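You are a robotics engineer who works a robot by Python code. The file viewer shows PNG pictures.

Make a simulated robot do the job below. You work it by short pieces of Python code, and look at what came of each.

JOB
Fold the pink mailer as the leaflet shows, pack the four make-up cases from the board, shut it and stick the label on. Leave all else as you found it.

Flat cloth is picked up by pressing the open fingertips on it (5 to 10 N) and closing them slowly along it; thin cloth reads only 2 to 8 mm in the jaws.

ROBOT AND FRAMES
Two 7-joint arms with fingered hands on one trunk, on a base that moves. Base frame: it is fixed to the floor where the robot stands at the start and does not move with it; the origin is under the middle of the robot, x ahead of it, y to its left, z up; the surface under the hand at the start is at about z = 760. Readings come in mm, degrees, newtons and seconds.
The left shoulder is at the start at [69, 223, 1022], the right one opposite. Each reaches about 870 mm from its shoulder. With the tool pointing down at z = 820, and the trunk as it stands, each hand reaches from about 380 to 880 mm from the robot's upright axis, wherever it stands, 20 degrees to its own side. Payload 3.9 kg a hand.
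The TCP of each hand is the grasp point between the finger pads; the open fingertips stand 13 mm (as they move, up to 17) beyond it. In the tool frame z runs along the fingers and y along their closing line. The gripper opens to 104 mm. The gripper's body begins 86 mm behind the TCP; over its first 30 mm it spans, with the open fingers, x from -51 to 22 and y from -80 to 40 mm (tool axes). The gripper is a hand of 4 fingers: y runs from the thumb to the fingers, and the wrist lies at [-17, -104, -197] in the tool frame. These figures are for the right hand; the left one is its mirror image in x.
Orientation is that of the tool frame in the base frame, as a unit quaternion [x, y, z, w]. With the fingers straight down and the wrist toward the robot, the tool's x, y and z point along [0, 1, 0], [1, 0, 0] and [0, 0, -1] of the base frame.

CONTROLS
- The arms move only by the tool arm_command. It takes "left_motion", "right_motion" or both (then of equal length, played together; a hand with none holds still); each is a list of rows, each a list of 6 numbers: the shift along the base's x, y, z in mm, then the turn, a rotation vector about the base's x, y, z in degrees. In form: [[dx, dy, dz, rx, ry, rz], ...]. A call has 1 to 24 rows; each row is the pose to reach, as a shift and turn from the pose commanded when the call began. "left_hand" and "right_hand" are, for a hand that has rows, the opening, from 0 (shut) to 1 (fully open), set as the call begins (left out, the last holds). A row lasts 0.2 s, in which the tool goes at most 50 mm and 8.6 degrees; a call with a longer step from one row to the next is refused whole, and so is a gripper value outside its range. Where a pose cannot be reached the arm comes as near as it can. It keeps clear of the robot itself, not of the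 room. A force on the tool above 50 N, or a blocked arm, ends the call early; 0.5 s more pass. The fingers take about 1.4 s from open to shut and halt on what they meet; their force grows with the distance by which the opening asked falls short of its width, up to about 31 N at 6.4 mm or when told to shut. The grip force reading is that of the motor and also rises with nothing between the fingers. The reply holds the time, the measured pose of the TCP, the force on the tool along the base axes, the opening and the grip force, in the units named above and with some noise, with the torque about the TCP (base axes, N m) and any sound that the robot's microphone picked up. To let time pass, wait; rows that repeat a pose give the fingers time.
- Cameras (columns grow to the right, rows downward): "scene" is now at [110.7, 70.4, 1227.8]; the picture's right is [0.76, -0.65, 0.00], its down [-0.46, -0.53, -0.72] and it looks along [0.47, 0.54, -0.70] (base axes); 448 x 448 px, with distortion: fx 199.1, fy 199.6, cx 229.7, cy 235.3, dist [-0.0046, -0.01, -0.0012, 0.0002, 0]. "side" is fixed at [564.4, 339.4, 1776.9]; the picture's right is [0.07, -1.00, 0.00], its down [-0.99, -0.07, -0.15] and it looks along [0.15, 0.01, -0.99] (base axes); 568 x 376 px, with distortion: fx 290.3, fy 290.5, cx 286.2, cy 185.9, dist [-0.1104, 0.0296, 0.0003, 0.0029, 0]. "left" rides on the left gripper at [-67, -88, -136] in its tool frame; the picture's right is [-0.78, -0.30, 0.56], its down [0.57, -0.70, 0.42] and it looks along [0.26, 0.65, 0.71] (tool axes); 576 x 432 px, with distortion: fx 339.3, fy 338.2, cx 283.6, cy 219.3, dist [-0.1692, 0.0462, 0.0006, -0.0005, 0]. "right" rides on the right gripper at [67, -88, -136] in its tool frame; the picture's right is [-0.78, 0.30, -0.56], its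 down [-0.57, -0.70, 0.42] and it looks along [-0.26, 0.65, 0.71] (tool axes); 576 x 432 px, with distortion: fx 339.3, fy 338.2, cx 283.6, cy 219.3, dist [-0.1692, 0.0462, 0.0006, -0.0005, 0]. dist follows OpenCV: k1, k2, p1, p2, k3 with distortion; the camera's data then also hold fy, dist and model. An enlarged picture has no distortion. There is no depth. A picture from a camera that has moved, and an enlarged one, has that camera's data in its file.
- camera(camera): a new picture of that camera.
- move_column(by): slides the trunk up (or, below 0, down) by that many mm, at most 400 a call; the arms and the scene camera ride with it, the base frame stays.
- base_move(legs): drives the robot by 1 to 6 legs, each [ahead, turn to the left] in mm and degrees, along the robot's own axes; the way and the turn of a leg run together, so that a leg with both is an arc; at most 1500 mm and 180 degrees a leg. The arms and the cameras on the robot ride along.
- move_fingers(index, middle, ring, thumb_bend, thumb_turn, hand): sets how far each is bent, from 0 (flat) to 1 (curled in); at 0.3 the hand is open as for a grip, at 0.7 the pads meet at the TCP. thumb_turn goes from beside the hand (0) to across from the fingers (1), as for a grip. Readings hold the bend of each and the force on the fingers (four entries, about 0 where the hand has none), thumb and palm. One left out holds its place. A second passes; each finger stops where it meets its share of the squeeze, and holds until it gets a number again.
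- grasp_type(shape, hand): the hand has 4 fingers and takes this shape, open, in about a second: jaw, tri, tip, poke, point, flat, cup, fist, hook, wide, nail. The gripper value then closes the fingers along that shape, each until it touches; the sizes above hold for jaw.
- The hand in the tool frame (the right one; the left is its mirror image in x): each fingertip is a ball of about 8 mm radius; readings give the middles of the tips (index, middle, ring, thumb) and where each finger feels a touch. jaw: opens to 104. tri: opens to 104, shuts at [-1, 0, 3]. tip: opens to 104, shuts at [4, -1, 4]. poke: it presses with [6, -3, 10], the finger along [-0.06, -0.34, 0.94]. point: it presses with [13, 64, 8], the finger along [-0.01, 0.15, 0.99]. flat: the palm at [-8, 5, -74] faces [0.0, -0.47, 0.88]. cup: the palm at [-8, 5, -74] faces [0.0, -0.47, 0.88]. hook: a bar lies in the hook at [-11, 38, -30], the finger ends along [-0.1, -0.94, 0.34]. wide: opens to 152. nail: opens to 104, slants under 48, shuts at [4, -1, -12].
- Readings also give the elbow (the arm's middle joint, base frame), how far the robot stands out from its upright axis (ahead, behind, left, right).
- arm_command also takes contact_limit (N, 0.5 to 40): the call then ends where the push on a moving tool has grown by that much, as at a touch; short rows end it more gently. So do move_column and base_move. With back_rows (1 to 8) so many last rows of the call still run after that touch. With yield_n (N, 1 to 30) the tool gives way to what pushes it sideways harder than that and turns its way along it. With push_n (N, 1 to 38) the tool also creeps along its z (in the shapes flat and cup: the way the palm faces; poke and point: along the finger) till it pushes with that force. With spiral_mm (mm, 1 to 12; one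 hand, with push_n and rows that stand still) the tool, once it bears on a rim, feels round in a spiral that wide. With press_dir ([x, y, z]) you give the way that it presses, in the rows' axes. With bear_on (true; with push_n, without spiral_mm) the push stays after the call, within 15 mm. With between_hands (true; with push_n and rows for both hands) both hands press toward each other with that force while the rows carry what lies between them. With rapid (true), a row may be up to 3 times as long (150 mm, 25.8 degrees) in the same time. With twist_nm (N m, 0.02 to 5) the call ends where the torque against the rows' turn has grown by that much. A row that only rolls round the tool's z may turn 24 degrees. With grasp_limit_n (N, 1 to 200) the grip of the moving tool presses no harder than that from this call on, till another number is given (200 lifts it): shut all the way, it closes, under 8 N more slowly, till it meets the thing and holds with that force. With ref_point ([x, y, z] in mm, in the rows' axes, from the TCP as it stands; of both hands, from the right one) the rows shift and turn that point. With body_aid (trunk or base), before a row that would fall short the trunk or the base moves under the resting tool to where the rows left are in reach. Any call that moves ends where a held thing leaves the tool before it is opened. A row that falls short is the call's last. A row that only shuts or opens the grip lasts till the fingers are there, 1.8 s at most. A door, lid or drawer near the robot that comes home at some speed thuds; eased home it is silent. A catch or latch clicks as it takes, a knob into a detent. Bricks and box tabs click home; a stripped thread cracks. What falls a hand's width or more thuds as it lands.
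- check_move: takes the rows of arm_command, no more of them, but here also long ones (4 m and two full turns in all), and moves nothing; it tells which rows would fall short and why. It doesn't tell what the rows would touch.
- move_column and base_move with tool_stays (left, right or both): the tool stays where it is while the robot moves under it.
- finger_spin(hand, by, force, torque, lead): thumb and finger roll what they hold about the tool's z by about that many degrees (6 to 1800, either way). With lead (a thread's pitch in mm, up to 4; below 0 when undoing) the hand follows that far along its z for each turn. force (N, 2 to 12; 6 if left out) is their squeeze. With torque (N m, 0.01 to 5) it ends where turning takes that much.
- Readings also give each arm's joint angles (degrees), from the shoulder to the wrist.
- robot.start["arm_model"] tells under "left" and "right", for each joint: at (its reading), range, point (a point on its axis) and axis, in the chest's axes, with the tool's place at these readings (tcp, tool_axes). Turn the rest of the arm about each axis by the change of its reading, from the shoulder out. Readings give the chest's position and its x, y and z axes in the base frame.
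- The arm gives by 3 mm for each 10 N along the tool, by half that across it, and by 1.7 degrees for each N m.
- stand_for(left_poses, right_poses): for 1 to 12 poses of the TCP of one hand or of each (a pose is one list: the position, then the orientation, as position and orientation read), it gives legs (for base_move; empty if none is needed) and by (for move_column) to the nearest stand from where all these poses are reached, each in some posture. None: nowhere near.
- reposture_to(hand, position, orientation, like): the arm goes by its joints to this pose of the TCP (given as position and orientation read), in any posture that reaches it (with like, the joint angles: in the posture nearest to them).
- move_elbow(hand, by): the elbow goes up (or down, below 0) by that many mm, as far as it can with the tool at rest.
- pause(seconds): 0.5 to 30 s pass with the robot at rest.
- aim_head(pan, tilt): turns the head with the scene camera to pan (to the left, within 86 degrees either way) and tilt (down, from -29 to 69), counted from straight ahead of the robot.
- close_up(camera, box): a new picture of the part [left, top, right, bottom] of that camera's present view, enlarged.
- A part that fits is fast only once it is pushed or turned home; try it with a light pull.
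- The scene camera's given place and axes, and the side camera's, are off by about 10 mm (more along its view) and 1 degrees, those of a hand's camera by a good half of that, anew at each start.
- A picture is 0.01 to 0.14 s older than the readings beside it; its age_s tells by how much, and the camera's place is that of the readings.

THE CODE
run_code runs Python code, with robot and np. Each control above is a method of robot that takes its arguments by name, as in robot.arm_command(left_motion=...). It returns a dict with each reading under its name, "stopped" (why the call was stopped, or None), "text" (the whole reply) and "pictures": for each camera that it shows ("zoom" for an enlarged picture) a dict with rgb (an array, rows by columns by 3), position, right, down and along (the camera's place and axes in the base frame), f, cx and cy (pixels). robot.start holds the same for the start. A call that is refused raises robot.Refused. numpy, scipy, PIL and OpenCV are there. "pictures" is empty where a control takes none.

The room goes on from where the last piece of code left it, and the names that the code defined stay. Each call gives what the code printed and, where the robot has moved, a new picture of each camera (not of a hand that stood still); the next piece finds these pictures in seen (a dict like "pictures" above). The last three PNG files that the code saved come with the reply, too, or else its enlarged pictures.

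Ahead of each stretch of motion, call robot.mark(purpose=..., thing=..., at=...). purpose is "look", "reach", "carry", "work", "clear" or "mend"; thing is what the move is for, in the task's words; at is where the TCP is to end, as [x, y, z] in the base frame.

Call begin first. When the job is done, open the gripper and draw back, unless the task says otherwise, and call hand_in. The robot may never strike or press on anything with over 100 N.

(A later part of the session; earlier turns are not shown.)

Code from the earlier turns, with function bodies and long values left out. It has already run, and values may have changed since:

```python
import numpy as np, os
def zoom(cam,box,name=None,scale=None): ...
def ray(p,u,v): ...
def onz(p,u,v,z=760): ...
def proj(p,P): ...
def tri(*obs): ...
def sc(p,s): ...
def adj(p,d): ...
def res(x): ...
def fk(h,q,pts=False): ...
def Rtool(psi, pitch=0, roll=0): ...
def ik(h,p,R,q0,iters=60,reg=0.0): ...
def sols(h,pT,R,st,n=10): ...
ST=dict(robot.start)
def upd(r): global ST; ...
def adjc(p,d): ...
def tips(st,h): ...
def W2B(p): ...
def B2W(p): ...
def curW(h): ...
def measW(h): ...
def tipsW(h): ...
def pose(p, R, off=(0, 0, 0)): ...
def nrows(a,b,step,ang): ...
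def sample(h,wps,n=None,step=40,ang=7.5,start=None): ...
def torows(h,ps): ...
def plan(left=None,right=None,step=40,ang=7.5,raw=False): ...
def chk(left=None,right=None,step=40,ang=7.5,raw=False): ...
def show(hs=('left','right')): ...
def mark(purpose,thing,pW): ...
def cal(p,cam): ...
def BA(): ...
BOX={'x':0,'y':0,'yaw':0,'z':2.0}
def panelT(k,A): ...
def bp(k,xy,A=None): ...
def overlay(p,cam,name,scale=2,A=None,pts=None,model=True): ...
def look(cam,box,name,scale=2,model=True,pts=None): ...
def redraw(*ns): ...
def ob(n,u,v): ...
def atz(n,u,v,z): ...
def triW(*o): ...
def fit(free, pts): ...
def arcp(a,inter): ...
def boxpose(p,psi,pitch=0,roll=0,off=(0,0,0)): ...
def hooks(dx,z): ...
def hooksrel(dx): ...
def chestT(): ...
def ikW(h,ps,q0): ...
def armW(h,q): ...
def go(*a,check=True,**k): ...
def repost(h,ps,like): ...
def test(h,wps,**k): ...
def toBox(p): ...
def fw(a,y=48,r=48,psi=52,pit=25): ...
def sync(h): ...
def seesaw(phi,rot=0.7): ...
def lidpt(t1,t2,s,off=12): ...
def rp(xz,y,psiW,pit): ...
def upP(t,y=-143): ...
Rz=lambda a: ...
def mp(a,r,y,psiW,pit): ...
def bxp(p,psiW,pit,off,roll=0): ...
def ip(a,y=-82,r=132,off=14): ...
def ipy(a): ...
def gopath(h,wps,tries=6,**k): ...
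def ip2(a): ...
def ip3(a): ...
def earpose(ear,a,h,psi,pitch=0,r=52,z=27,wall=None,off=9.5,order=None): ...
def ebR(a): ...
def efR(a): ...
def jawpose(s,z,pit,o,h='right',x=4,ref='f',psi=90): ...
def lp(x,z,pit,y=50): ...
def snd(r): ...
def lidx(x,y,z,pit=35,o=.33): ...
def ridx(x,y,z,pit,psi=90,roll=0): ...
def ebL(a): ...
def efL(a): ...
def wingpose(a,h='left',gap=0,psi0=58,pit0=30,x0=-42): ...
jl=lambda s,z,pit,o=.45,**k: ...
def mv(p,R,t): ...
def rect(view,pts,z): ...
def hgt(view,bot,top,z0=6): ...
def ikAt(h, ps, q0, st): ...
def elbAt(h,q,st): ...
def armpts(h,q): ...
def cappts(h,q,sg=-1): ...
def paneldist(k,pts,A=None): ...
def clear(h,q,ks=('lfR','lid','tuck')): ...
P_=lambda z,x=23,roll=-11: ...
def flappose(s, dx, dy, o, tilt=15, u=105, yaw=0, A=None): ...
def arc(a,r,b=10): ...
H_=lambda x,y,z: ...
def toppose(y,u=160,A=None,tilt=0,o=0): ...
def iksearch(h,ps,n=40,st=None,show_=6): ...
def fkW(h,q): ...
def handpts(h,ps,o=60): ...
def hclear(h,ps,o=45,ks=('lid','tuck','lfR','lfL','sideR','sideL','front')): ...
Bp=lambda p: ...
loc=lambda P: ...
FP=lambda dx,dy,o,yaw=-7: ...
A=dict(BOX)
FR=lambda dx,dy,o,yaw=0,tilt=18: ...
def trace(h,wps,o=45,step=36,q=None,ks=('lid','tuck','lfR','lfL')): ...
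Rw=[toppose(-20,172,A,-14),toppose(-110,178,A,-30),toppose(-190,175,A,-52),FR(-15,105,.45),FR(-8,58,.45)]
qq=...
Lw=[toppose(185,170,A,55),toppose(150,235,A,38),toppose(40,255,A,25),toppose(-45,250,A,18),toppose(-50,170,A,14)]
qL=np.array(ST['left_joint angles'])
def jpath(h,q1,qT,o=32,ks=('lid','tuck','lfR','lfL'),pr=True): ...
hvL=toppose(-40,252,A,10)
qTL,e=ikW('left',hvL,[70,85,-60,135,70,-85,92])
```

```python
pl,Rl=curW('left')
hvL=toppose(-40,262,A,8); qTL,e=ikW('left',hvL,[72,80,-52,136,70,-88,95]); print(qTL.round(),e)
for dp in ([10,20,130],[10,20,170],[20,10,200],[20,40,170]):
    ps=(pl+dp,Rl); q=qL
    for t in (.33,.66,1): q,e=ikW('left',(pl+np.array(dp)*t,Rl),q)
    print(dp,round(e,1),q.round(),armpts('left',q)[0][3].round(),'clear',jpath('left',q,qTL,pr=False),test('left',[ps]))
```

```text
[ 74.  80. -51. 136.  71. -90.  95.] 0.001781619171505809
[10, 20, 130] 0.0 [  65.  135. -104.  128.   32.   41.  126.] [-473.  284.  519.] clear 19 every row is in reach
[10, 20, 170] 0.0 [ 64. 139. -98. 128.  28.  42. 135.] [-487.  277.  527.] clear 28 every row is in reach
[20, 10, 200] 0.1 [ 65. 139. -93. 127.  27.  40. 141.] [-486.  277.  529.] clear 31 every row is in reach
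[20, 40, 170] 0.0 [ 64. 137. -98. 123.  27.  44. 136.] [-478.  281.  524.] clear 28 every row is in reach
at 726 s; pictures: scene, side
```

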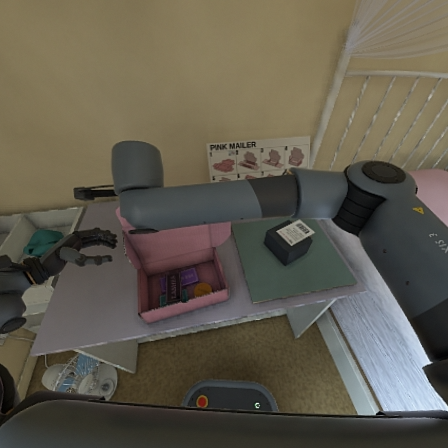

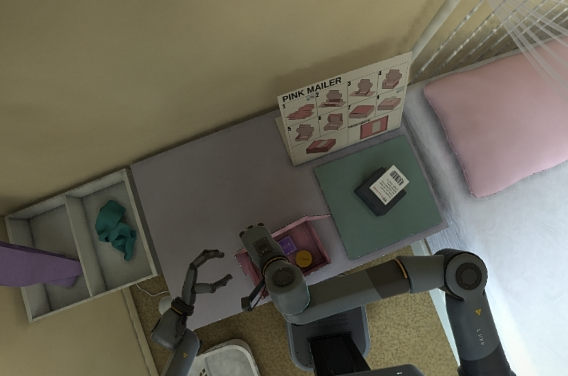

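```python
pr,Rr=curW('right'); pl,Rl=curW('left')
mark('reach','right lid flap (right hand), top of the lid (left hand)',FR(-8,58,.45)[0])
dR=plan(right=Rw[:4]+[FR(-10,80,.45)],step=36)['right']; dR=[(pr,Rr)]*3+dR; n=len(dR)
dL=[(pl+np.array([15,15,180.])*(0.5-0.5*np.cos(np.pi*min(1,(i+1)/(n-2)))),Rl) for i in range(n)]
r=go(left=dL,right=dR,raw=True,right_hand=0.31,quiet=True); print(r['stopped']); show()
q=np.array(ST['left_joint angles']); m=jpath('left',q,qTL,pr=False); print(m)
if m>22 and not r['stopped']: r=repost('left',hvL,qTL)
look('side',[200,170,380,300],'a',2,True)
look('left',None,'b',1.6,True)
```

```text
None
left W [-45.2  76.9 363.9] cmd [-45.2  76.9 363.9] F [ 0.6 -0.1 -0.3] w 47.8 ff [0.0, 0.0, 0.0, 0.0, 0.0, 0.0] q [ 63. 138. -95. 128.  29.  41. 136.] elb [-484.9  277.   530.8]
   tipsW [[-14.1, 70.0, 372.7], [-13.2, 77.8, 353.3], [-13.6, 87.9, 333.1], [-79.2, 73.7, 362.6]] bend [0.52, 0.52, 0.52, 0.5, 1.0]
right W [  45.2 -277.6  182.9] cmd [  44.4 -277.9  183.6] F [0.1 0.2 0.6] w 47.0 ff [0.0, 0.0, 0.0, 0.0, 0.0, 0.1] q [ 44.  44. -43.  91. 116. -35.  23.] elb [-361.  -606.1  259.7]
   tipsW [[74.9, -266.4, 190.8], [75.7, -272.8, 170.3], [77.9, -282.3, 151.9], [11.7, -279.0, 182.8]] bend [0.52, 0.52, 0.52, 0.52, 1.0]
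30
None
left W [ -17.8 -130.   337.3] cmd [ -17.8 -130.   337.3] F [-0.8 -1.2 -1. ] w 47.8 ff [0.0, 0.0, 0.1, 0.0, 0.0, 0.0] q [ 74.  80. -52. 136.  71. -90.  95.] elb [-223.9  229.8  457.5]
   tipsW [[14.5, -136.2, 333.5], [12.1, -115.6, 331.9], [8.5, -93.2, 331.9], [-51.5, -135.3, 335.5]] bend [0.52, 0.52, 0.52, 0.5, 1.0]
at 733 s; pictures: scene, right, left, side, a.png, b.png
```

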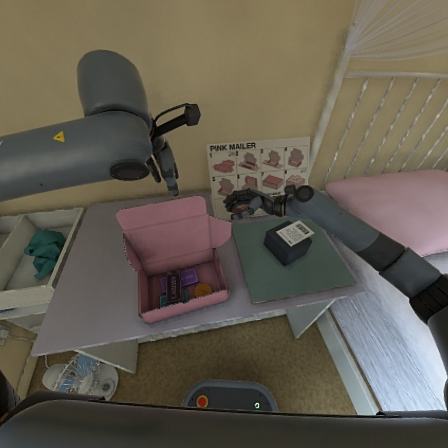

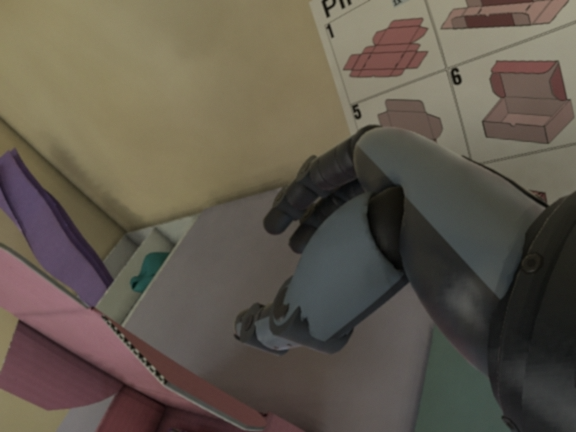

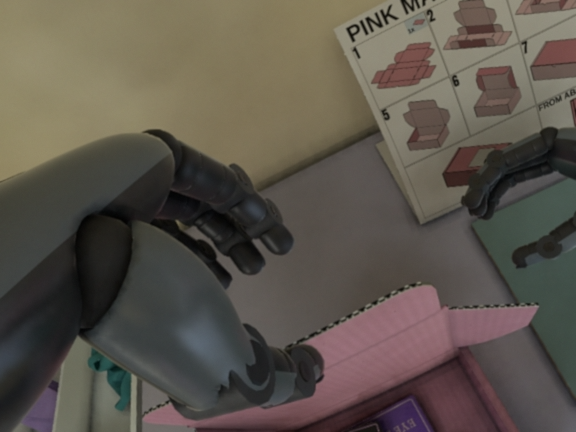

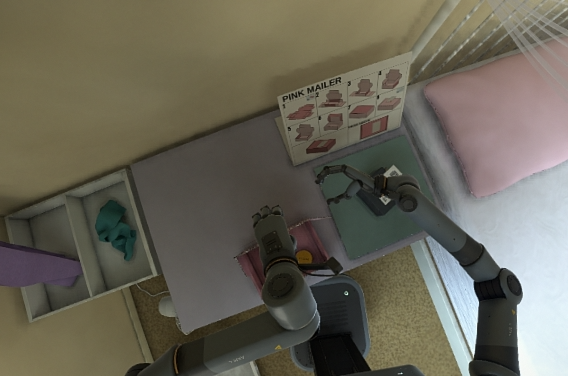

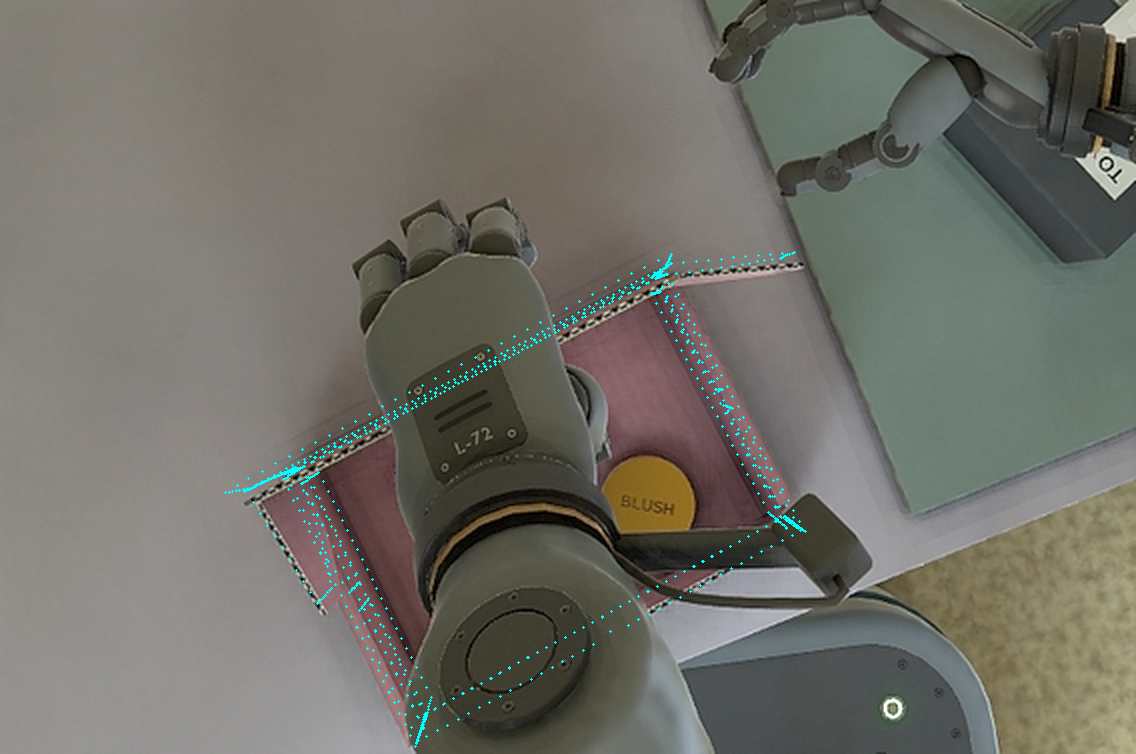

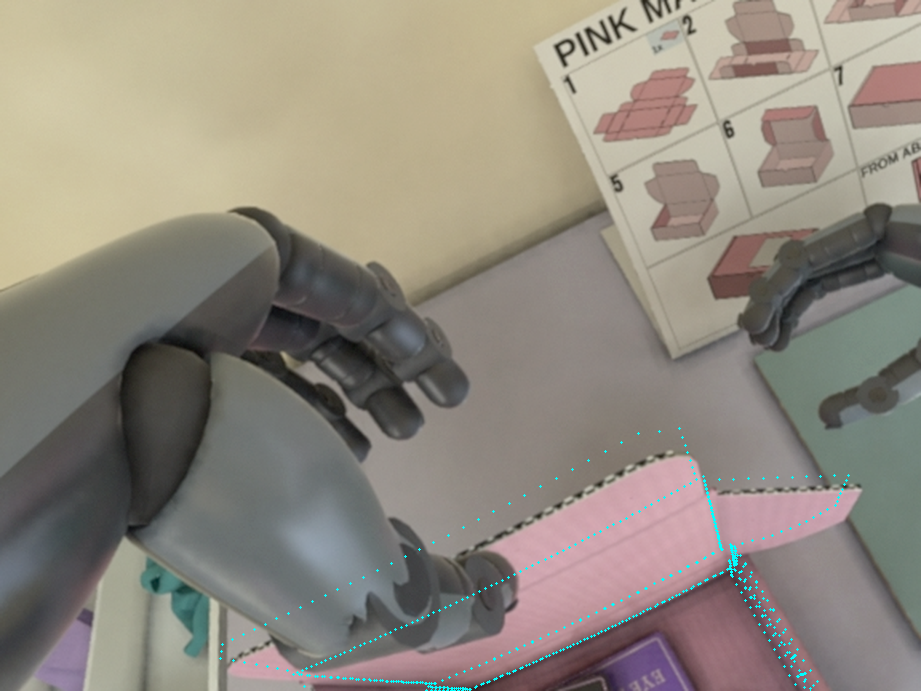

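```python
BOX['tuck']=0
fit(['x','y','lid','lfL','lfR'],[('a',325,613,'lfL',(278,176)),('a',803,266,'lfR',(278,-176)),('b',861,487,'lfR',(278,-176)),('b',718,493,'lid',(303,-113)),('b',672,453,'tuck',(372,-96)),('a',262,494,'tuck',(372,96)),('a',412,748,'front',(-152,122)),('b',731,572,'base',(80.5,-113))])
A=dict(BOX)
tp=toppose(-50,168,A,6); print(test('left',[tp]))
r=go(left=[toppose(-46,215,A,7),tp],right=[FR(-6,66,.45),FR(0,55,.45)],step=25,quiet=True); print(r['stopped'])
r=go(left=[tp]*9,raw=True,left_hand=0.0,grasp_limit_n=200,quiet=True); print(r['stopped'],r['left_finger_force'])
if r['left_finger_force']<25: r=upd(robot.pause(seconds=1.0))
show(); print(r['left_fingertips'],r['left_finger_force'])
look('left',None,'c',1.6,True)
look('side',[200,170,380,300],'a',2,True)
```

```text
{'x': -111.8, 'y': -104.6, 'lid': 2.2, 'lfL': 90.8, 'lfR': 23.8} res mm [0.2 0.6 0.6 1.9 4.3 2.3 4.2 0.6]
every row is in reach
None
>> ['left_mean force: [-0.2, 0.11, 0.08]', 'left_touch: [[-6.8, -0.5, 3.3], [10.9, -2.4, 4.8], [28.8, -3.6, -0.2], [0.5, -4.2, 1.7]]', 'right_mean force: [0.04, -0.16, -0.15]']
None 31.1
left W [ -21.6 -141.3  242.6] cmd [ -23.  -142.3  243.5] F [0.1 0.6 0.2] w 0.0 ff [15.1, 9.3, 3.2, 0.0, 27.6, 0.1] q [ 65.  76. -62. 139.  52. -88. 101.] elb [-210.8  222.2  413.9]
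   tipsW [[-16.9, -148.1, 240.6], [-19.5, -130.4, 237.1], [-23.9, -111.7, 239.9], [-30.4, -142.7, 240.7]] bend [0.71, 0.71, 0.72, 0.68, 1.0]
right W [  26.4 -257.4  184.8] cmd [  26.  -257.4  184.5] F [-0.1 -0.6  0.7] w 47.0 ff [0.0, 0.0, 0.0, 0.0, 0.1, 0.0] q [ 43.  46. -46.  97. 113. -30.  26.] elb [-368.7 -611.3  258.6]
   tipsW [[55.9, -246.2, 193.3], [57.1, -252.5, 172.8], [59.7, -262.0, 154.4], [-7.0, -258.8, 184.1]] bend [0.52, 0.52, 0.52, 0.52, 1.0]
[[-7.1, 3.7, 2.8], [11.0, 3.6, 4.4], [29.8, 1.9, -0.5], [0.1, -8.9, 1.9]] 31.1
at 738 s; pictures: scene, right, left, side, c.png, a.png
```

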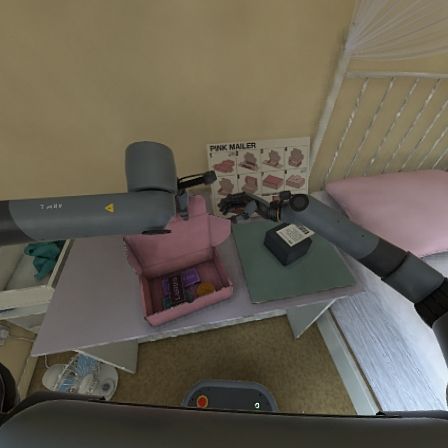

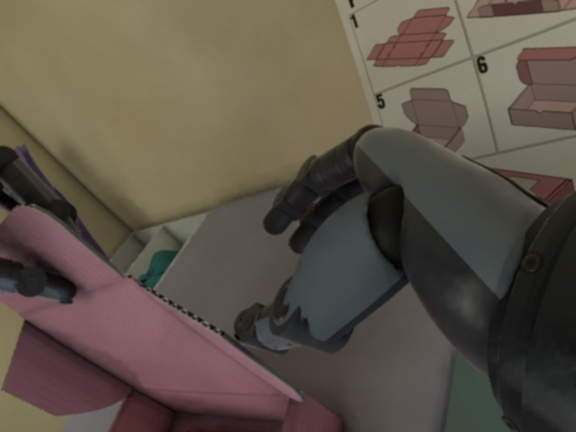

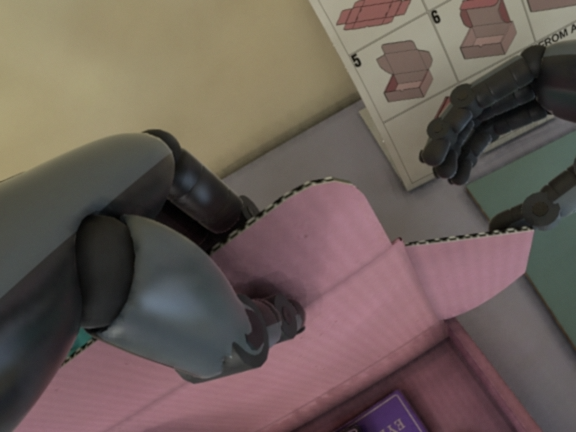

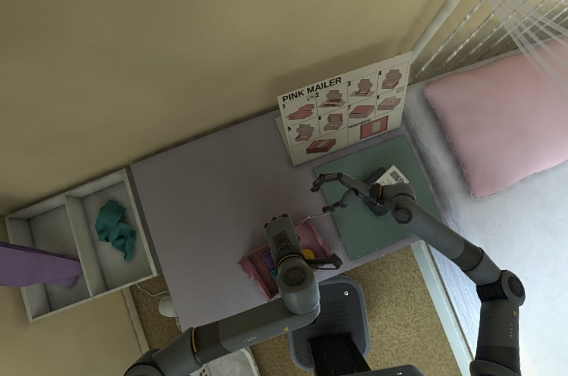

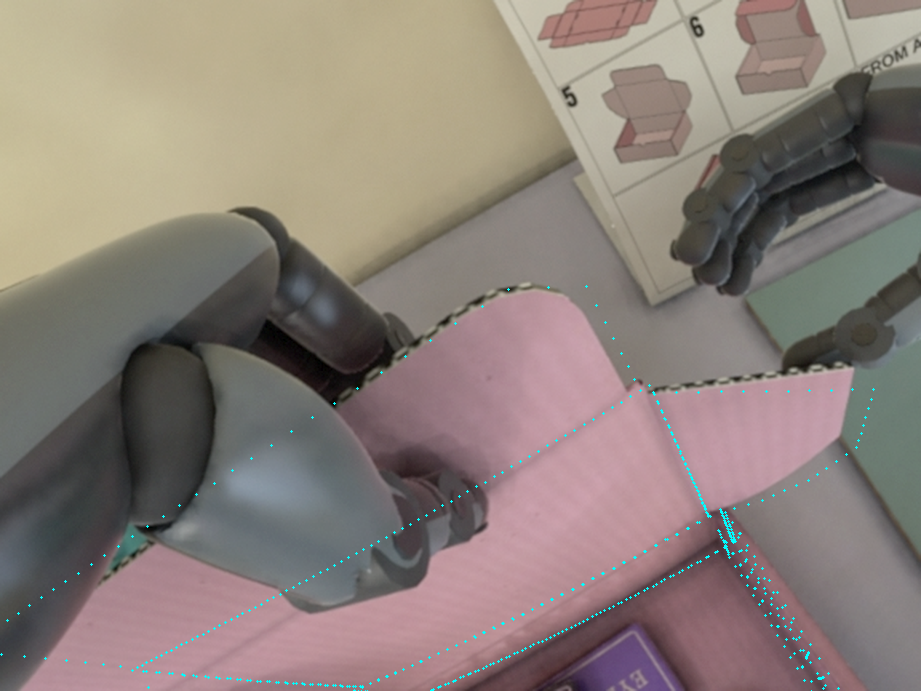

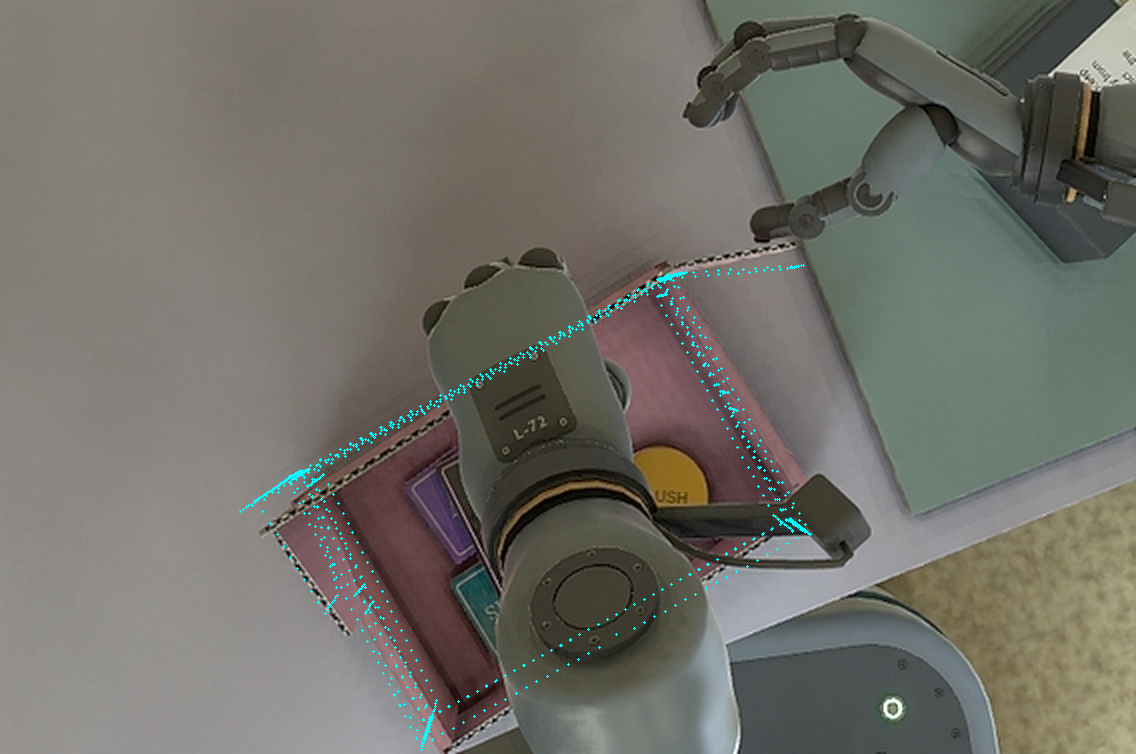

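```python
fit(['x','y','yaw','lid','lfR'],[('a',347,635,'lfL',(278,176)),('a',795,244,'lfR',(278,-176)),('c',853,367,'lfR',(278,-176)),('c',650,390,'lid',(303,-113)),('c',530,286,'tuck',(372,-96)),('a',279,524,'tuck',(372,96)),('c',721,548,'base',(80.5,-113))])
A=dict(BOX); R_,t_=panelT('lid',A); locR=lambda P: ((P-t_)@R_)[:,[2,1,0]]*[1,-1,1]-[0,113,154]
print(locR(tipsW('right')).round(1))
FR=lambda dx,dy,o,yaw=4,tilt=18: flappose(-1,dx,dy,o,tilt,u=108,yaw=yaw,A=A)
W=[FR(*(np.array(arc(a,r_))+[d,0]),.45) for a,r_,d in [(20,53,0),(32,53,1),(44,52,2),(56,51,3),(66,50,4),(76,49,4),(84,48,4),(90,47,4),(90,47,4)]]
print(test('right',W+[FR(32,-37,.15)]))
mark('work','right lid flap',W[-1][0])
r=go(right=W,raw=True,quiet=True); print(r['stopped']); show()
BOX['lfR']=85
look('left',None,'c',1.6,True)
look('right',None,'d',1.6,True)
look('side',[200,170,380,300],'a',2,True)
```

```text
{'x': -117.0, 'y': -110.9, 'yaw': 11.9, 'lid': 2.4, 'lfR': 19.0} res mm [0.5 1.9 2.5 0.4 4.4 0.9 1.1]
[[-59.1  55.1 117.4]
 [-58.8  61.5  96.9]
 [-59.2  71.3  78.6]
 [  5.2  54.4 108.6]]
every row is in reach
>> ['left_touch: [[-7.1, -1.4, 3.2], [11.1, -1.7, 3.0], [29.0, -2.1, -0.7], [1.4, -4.3, 2.2]]', 'right_touch: [-, -, -, [4.6, -38.2, 12.6]]']
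None
left W [ -21.9 -141.1  242.6] cmd [ -23.  -142.3  243.5] F [-2.2  2.  -0.2] w 0.0 ff [13.8, 9.9, 4.6, 0.0, 29.0, 0.1] q [ 66.  76. -62. 139.  53. -87. 101.] elb [-212.1  225.1  416.3]
   tipsW [[-17.3, -147.9, 240.6], [-19.7, -130.2, 237.1], [-23.3, -111.8, 239.2], [-31.9, -142.5, 239.7]] bend [0.71, 0.71, 0.71, 0.68, 1.0]
right W [ -29.3 -223.4  184.7] cmd [ -29.  -223.2  184.2] F [ 0.5 -1.5  0.7] w 47.6 ff [0.0, 0.0, 0.0, 0.0, 1.7, 0.0] q [ 44.  54. -56. 113. 102. -16.  41.] elb [-384.6 -633.5  285.8]
   tipsW [[0.2, -212.3, 193.3], [1.5, -218.6, 172.8], [4.2, -228.2, 154.6], [-62.7, -224.7, 183.8]] bend [0.52, 0.52, 0.52, 0.5, 1.0]
at 740 s; pictures: scene, right, side, c.png, d.png, a.png
```

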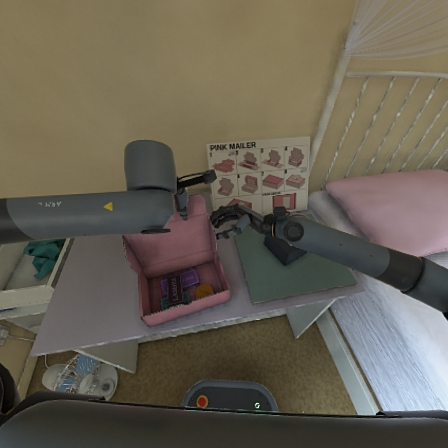

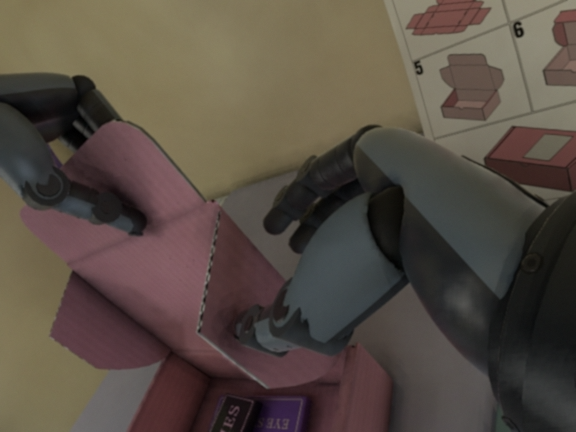

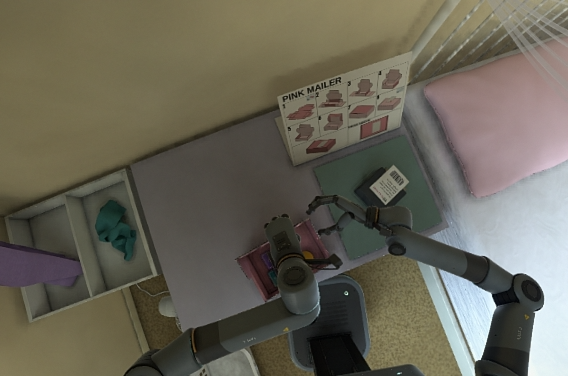

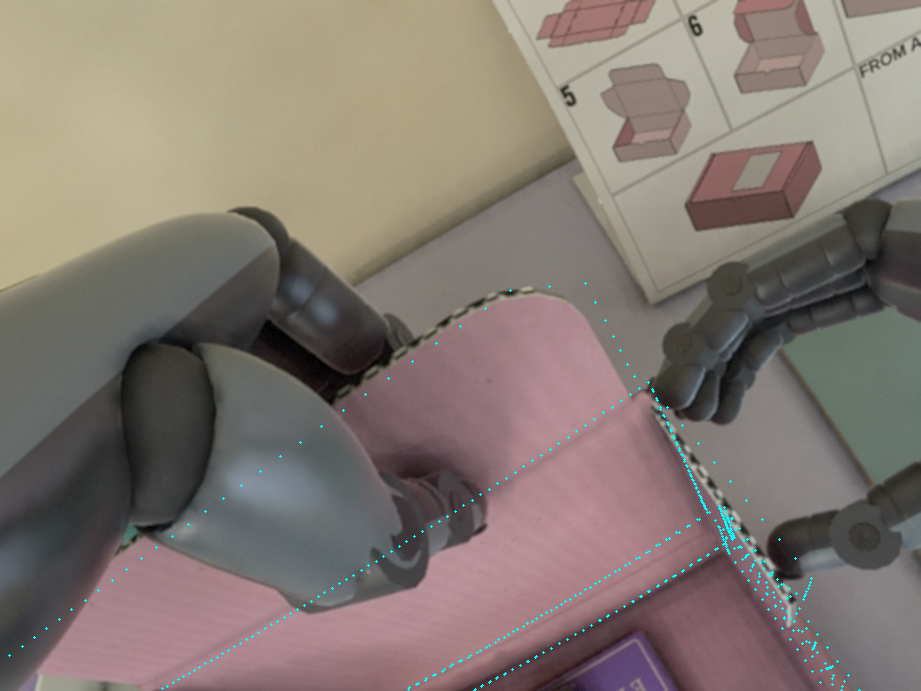

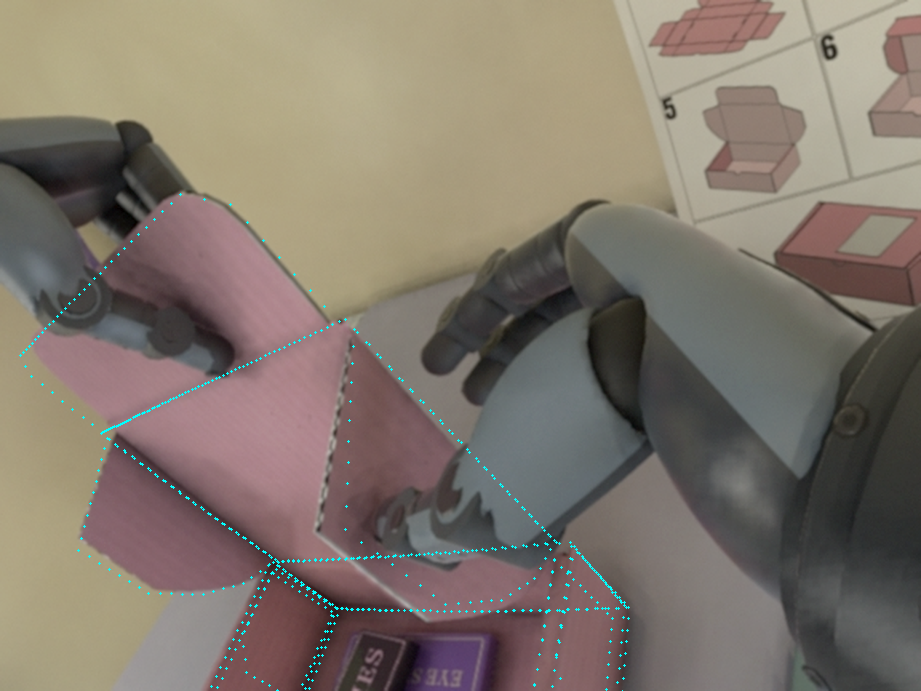

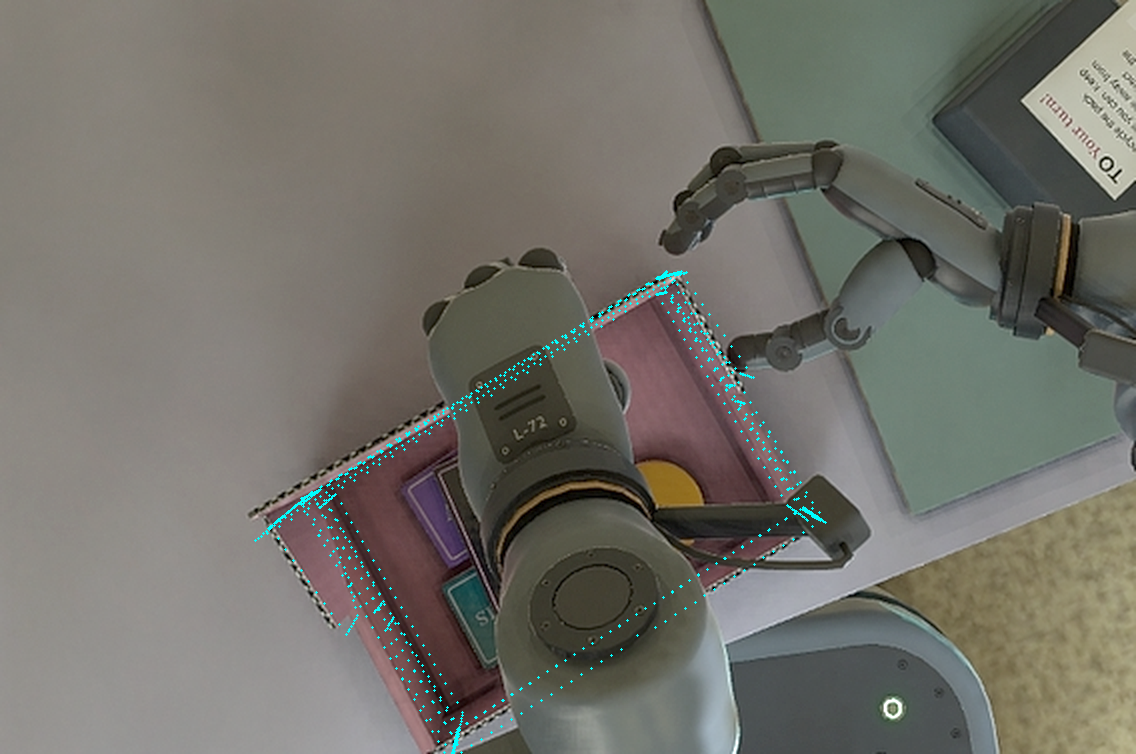

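```python
k=104/152
W=[FR(49,2,.38),FR(48,-9,.38),FR(46,-19,.38)]
r=go(right=W,raw=True,right_hand=0.38*k,grasp_limit_n=12,quiet=True); print(r['stopped']); print(locR(tipsW('right')).round(1),r['right_finger forces'])
W=[FR(35,-26,.2),FR(30,-33,.2),FR(26,-39,.2),FR(26,-39,.2)]
r=go(right=W,raw=True,right_hand=0.2*k,quiet=True); print(r['stopped']); print(locR(tipsW('right')).round(1)); show()
BOX['lfR']=150
look('left',None,'c',1.6,True)
look('right',None,'d',1.6,True)
look('side',[200,170,380,300],'a',2,True)
```

```text
>> ['left_touch: [[-6.9, -1.4, 3.0], [10.9, -2.8, 2.5], [29.1, -1.3, 0.1], [1.1, -4.0, 1.7]]', 'right_touch: [[9.5, 16.2, 3.2], [-10.9, 15.7, 2.4], [-31.0, 15.8, 0.2], [3.0, -17.1, 10.3]]']
None
[[ -6.5 -18.4 114.9]
 [ -6.3 -11.8  96.5]
 [ -4.4  -3.   78.1]
 [ 34.9 -17.  107.3]] [1.8, 0.5, 0.5, 0.1, 1.8, 0.0]
>> ['left_touch: [[-6.9, -0.8, 3.2], [11.2, -2.1, 2.9], [28.7, -2.5, 0.5], [0.3, -4.1, 2.3]]', 'right_touch: [[8.5, 8.1, 3.5], -, -, [-0.2, -2.4, 3.3]]']
None
[[ -7.1 -39.5 116.3]
 [ -7.3 -34.4  97.7]
 [-11.  -25.   80.5]
 [ 16.8 -37.1 110. ]]
left W [ -21.5 -141.4  242.8] cmd [ -23.  -142.3  243.5] F [-0.8  2.6  0.1] w 0.0 ff [14.7, 9.0, 4.2, 0.0, 28.1, 0.1] q [ 66.  76. -62. 139.  53. -87. 101.] elb [-212.1  225.1  416.3]
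   tipsW [[-16.8, -148.1, 240.8], [-20.0, -130.7, 239.0], [-23.5, -111.8, 240.4], [-32.2, -141.9, 241.1]] bend [0.71, 0.71, 0.72, 0.68, 1.0]
right W [ -27.3 -171.3  185.5] cmd [ -27.2 -171.9  184.3] F [ 0.3 -2.3  1. ] w 17.2 ff [1.0, 0.1, 0.0, 0.0, 1.6, 0.1] q [ 46.  48. -63. 112.  73. -12.  67.] elb [-362.3 -613.3  269. ]
   tipsW [[-14.5, -164.4, 191.8], [-13.0, -169.3, 173.2], [-7.3, -177.7, 156.0], [-37.2, -171.6, 185.3]] bend [0.66, 0.65, 0.62, 0.63, 1.0]
at 743 s; pictures: scene, right, side, c.png, d.png, a.png
```

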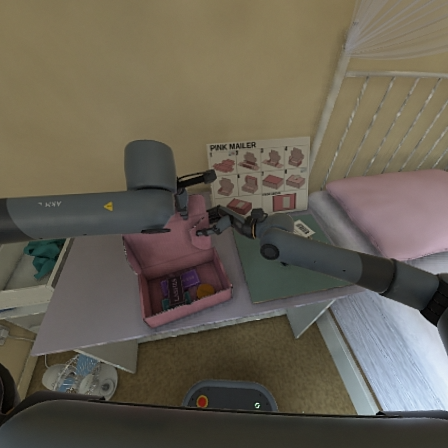

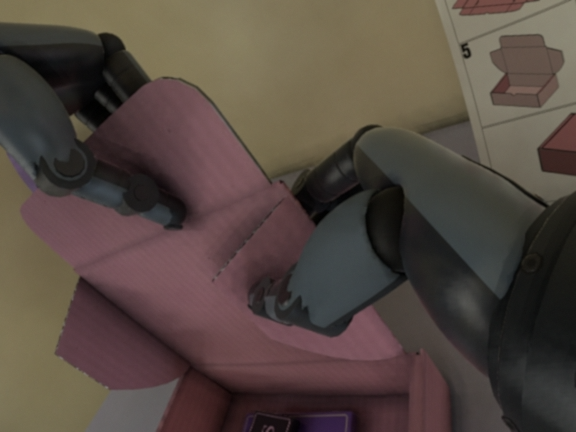

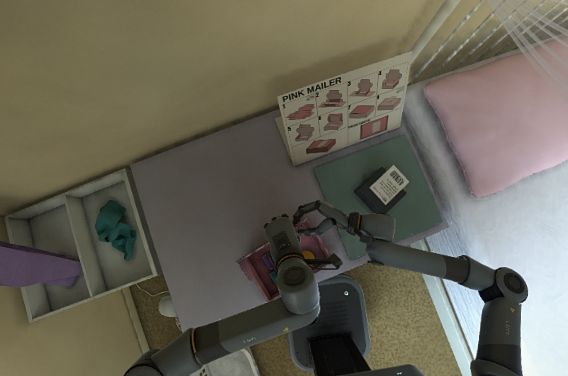

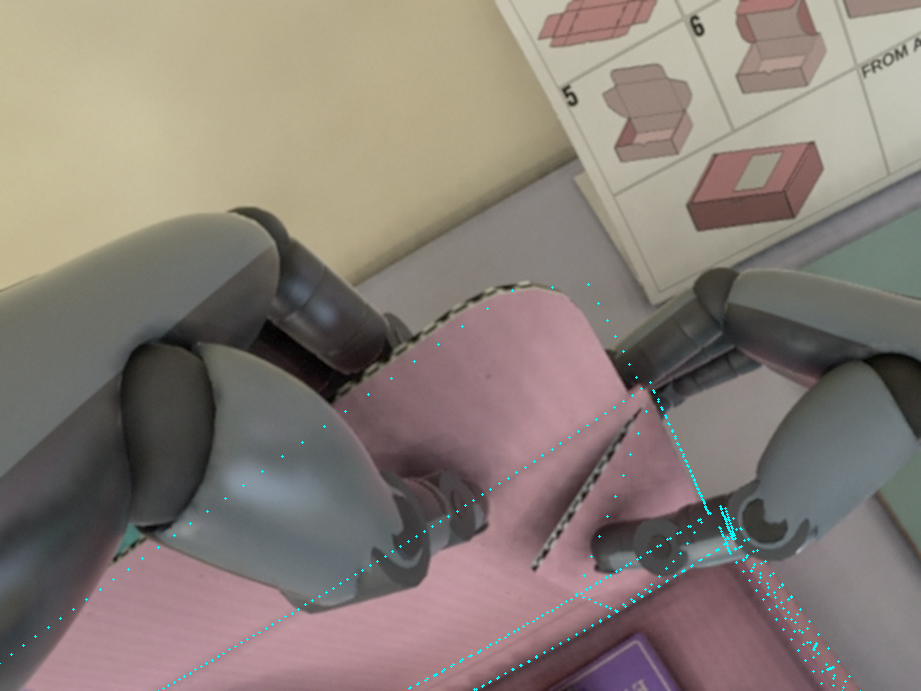

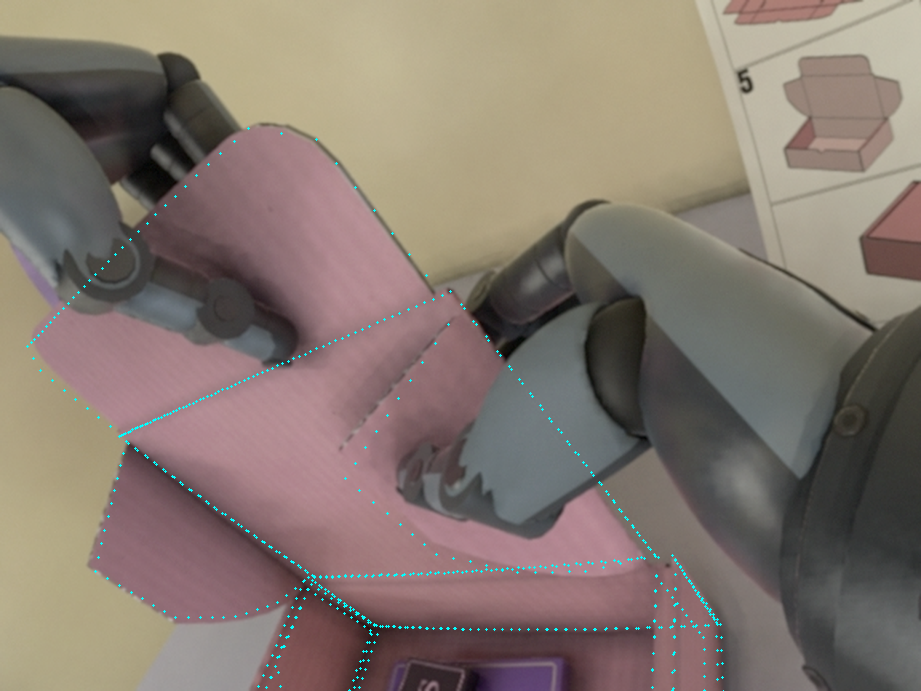

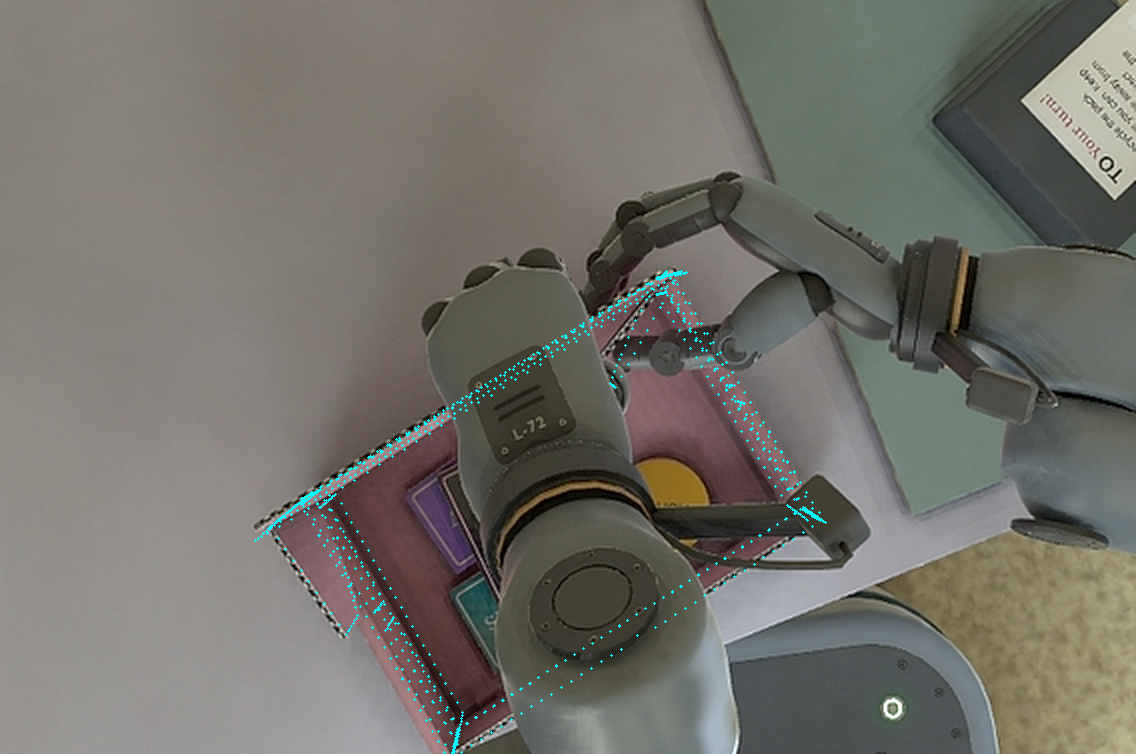

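```python
fit(['x','y','yaw','lid','lfR'],[('a',345,637,'lfL',(278,176)),('c',535,571,'lfR',(278,-176)),('d',341,451,'lfR',(278,-176)),('c',644,384,'lid',(308,-113)),('d',447,291,'lid',(308,-113)),('c',530,284,'tuck',(372,-96)),('d',91,566,'lfL',(278,176))])
A=dict(BOX); R_,t_=panelT('lid',A)
FRu=lambda dx,dy,o,u,yaw=3: flappose(-1,dx,dy,o,15,u=u,yaw=yaw,A=A)
oo=0.74
W=[FRu(60,-36,oo,106),FRu(74,-30,oo,103),FRu(80,-22,oo,100),FRu(81,-13,oo,98),FRu(81,-13,oo,98),FRu(81,-13,oo,98)]
print([locR(w[0]).round(1).tolist() for w in W],locR(curW('right')[0]).round(1))
# closing poses for the left hand
def lidA(th,ga,A_=None): 
    B=dict(A if A_ is None else A_); B['lid']=th+90-B['back']; B['tuck']=ga; return B
def wedge(th,ga,uf,rt=48,y=-40,A_=None,h='left'):
    B=lidA(th,ga,A_); Rl_,tl=panelT('lid',B); Rt_,tt=panelT('tuck',B)
    F=Rl_@np.array([154+uf,y,-9.5])+tl; T=Rt_@np.array([308+rt,y,-9.5])+tt
    yy=(F-T);D=np.linalg.norm(yy);yy/=D; xx=Rl_[:,1]; zz=np.cross(xx,yy)
    R=np.c_[xx,yy,zz]; return ((F+T)/2-zz*3,R),D
qL=np.array(ST['left_joint angles'])
for sh in (0,60,100):
    A2=dict(A,x=A['x']+sh); q=qL
    for th,ga,uf in [(55,108,85),(73,108,85),(55,108,65),(73,108,65)]:
        ps,D=wedge(th,ga,uf,A_=A2); q,e=ikW('left',ps,q)
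        print(sh,th,uf,'D',round(D),'pitch',round(np.degrees(np.arctan2(ps[1][0,2],-ps[1][2,2]))),ps[0].round(),round(e,1),q.round(),armpts('left',q)[0][3].round())
```

```text
{'x': -121.9, 'y': -110.7, 'yaw': 11.3, 'lid': 0.6, 'lfR': 163.9} res mm [0.8 1.9 1.3 2.1 1.  4.3 1.1]
Traceback (most recent call last):
  File "code228", line 6, in <module>
    print([locR(w[0]).round(1).tolist() for w in W],locR(curW('right')[0]).round(1))
           ~~~~^^^^^^
  File "code226", line 2, in <lambda>
    A=dict(BOX); R_,t_=panelT('lid',A); locR=lambda P: ((P-t_)@R_)[:,[2,1,0]]*[1,-1,1]-[0,113,154]
                                                       ~~~~~~~~~~~^^^^^^^^^^^
IndexError: too many indices for array: array is 1-dimensional, but 2 were indexed
at 743 s; pictures: none, as the robot has not moved
```

```python
locR=lambda P: ((np.array(P)-t_)@R_)[...,[2,1,0]]*[1,-1,1]-[0,113,154]
print([locR(w[0]).round(1).tolist() for w in W],locR(curW('right')[0]).round(1))
def lidA(th,ga,A_=None): 
    B=dict(A if A_ is None else A_); B['lid']=th+90-B['back']; B['tuck']=ga; return B
def wedge(th,ga,uf,rt=48,y=-40,A_=None,h='left'):
    B=lidA(th,ga,A_); Rl_,tl=panelT('lid',B); Rt_,tt=panelT('tuck',B)
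    F=Rl_@np.array([154+uf,y,-9.5])+tl; T=Rt_@np.array([308+rt,y,-9.5])+tt
    yy=(F-T);D=np.linalg.norm(yy);yy/=D; xx=Rl_[:,1]; zz=np.cross(xx,yy)
    R=np.c_[xx,yy,zz]; return ((F+T)/2-zz*3,R),D
qL=np.array(ST['left_joint angles'])
for sh in (0,60,100):
    A2=dict(A,x=A['x']+sh); q=qL
    for th,ga,uf in [(55,108,85),(73,108,85),(55,108,65),(73,108,65)]:
        ps,D=wedge(th,ga,uf,A_=A2); q,e=ikW('left',ps,q)
        print(sh,th,uf,'D',round(D),'pitch',round(np.degrees(np.arctan2(ps[1][0,2],-ps[1][2,2]))),ps[0].round(),round(e,1),q.round(),armpts('left',q)[0][3].round())
```

```text
[[13.5, -30.7, 106.8], [27.5, -24.7, 103.8], [33.5, -16.7, 100.8], [34.5, -7.7, 98.8], [34.5, -7.7, 98.8], [34.5, -7.7, 98.8]] [  4.9 -34.5 108.8]
0 55 85 D 86 pitch 7 [-138. -155.  129.] 0.0 [  10.   27.  -55.  139.  -22. -114.   73.] [-346.  121.  131.]
0 73 85 D 86 pitch 25 [-149. -157.   94.] 0.0 [   7.   35.  -70.  131.  -46. -105.   86.] [-362.  156.  140.]
0 55 65 D 101 pitch 0 [-129. -153.  124.] 0.3 [   6.   18.  -45.  136.  -20. -114.   63.] [-372.   84.  113.]
0 73 65 D 101 pitch 18 [-139. -155.   91.] 0.0 [   0.   28.  -59.  132.  -42. -100.   76.] [-401.  135.  123.]
60 55 85 D 86 pitch 7 [ -78. -155.  129.] 0.1 [  59.   62.  -83.  141.   24. -101.  117.] [-188.  184.  345.]
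60 73 85 D 86 pitch 25 [ -89. -157.   94.] 0.0 [  57.   52. -100.  134.   -4. -111.  125.] [-181.  152.  304.]
60 55 65 D 101 pitch 0 [ -69. -153.  124.] 0.1 [ 60.  64. -79. 139.  34. -95. 113.] [-191.  191.  355.]
60 73 65 D 101 pitch 18 [ -79. -155.   91.] 0.0 [  57.   56.  -95.  136.    5. -105.  122.] [-185.  167.  316.]
100 55 85 D 86 pitch 7 [ -38. -155.  129.] 0.1 [ 60.  62. -81. 135.  26. -96. 113.] [-186.  184.  350.]
100 73 85 D 86 pitch 25 [ -49. -157.   94.] 0.0 [  57.   54.  -96.  130.   -2. -105.  122.] [-182.  158.  310.]
100 55 65 D 101 pitch 0 [ -29. -153.  124.] 0.2 [ 61.  64. -78. 132.  36. -90. 109.] [-188.  188.  359.]
100 73 65 D 101 pitch 18 [ -39. -155.   91.] 0.0 [ 57.  57. -92. 130.   7. -99. 119.] [-185.  170.  322.]
at 743 s; pictures: none, as the robot has not moved
```

```python
mark('work','right lid flap',W[-1][0])
W=[FRu(56,-38,oo,107),FRu(70,-33,oo,104),FRu(78,-24,oo,101),FRu(80,-14,oo,98),FRu(80,-13,oo,98),FRu(80,-13,oo,98)]
r=go(right=W,raw=True,right_hand=oo*k,quiet=True); print(r['stopped']); print(locR(tipsW('right')).round(1)); show()
BOX['lfR']=93
look('left',None,'c',1.6,True)
look('right',None,'d',1.6,True)
look('side',[200,170,380,300],'a',2,True)
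```

```text
>> ['left_touch: [[-7.3, -0.7, 2.7], [10.9, -1.9, 3.3], [29.3, -3.8, -0.5], [0.2, -4.0, 2.3]]']
None
[[-14.6 -10.9 107.5]
 [-13.5  -5.5  86.5]
 [-13.5   3.6  65.8]
 [ 79.3 -12.3  97.6]]
left W [ -21.1 -141.9  244.3] cmd [ -23.  -142.3  243.5] F [ 0.7  0.2 -0.3] w 0.0 ff [15.0, 8.8, 3.7, 0.0, 27.3, 0.1] q [ 66.  76. -62. 139.  53. -87. 102.] elb [-212.1  222.5  418.9]
   tipsW [[-16.4, -148.6, 242.3], [-19.5, -131.2, 240.5], [-23.1, -112.3, 241.9], [-31.8, -142.4, 242.6]] bend [0.71, 0.71, 0.72, 0.68, 1.0]
right W [ -49.3 -204.1  174.6] cmd [ -50.3 -203.8  175. ] F [0.2 0.4 0.6] w 76.5 ff [0.0, 0.1, 0.0, 0.1, 0.1, 0.0] q [ 43.  54. -60. 116.  96. -11.  48.] elb [-387.9 -633.7  280.6]
   tipsW [[-3.5, -191.1, 182.6], [-4.0, -196.8, 161.6], [-2.8, -205.8, 140.9], [-96.2, -208.2, 175.0]] bend [0.4, 0.4, 0.4, 0.42, 0.99]
at 745 s; pictures: scene, right, side, c.png, d.png, a.png
```

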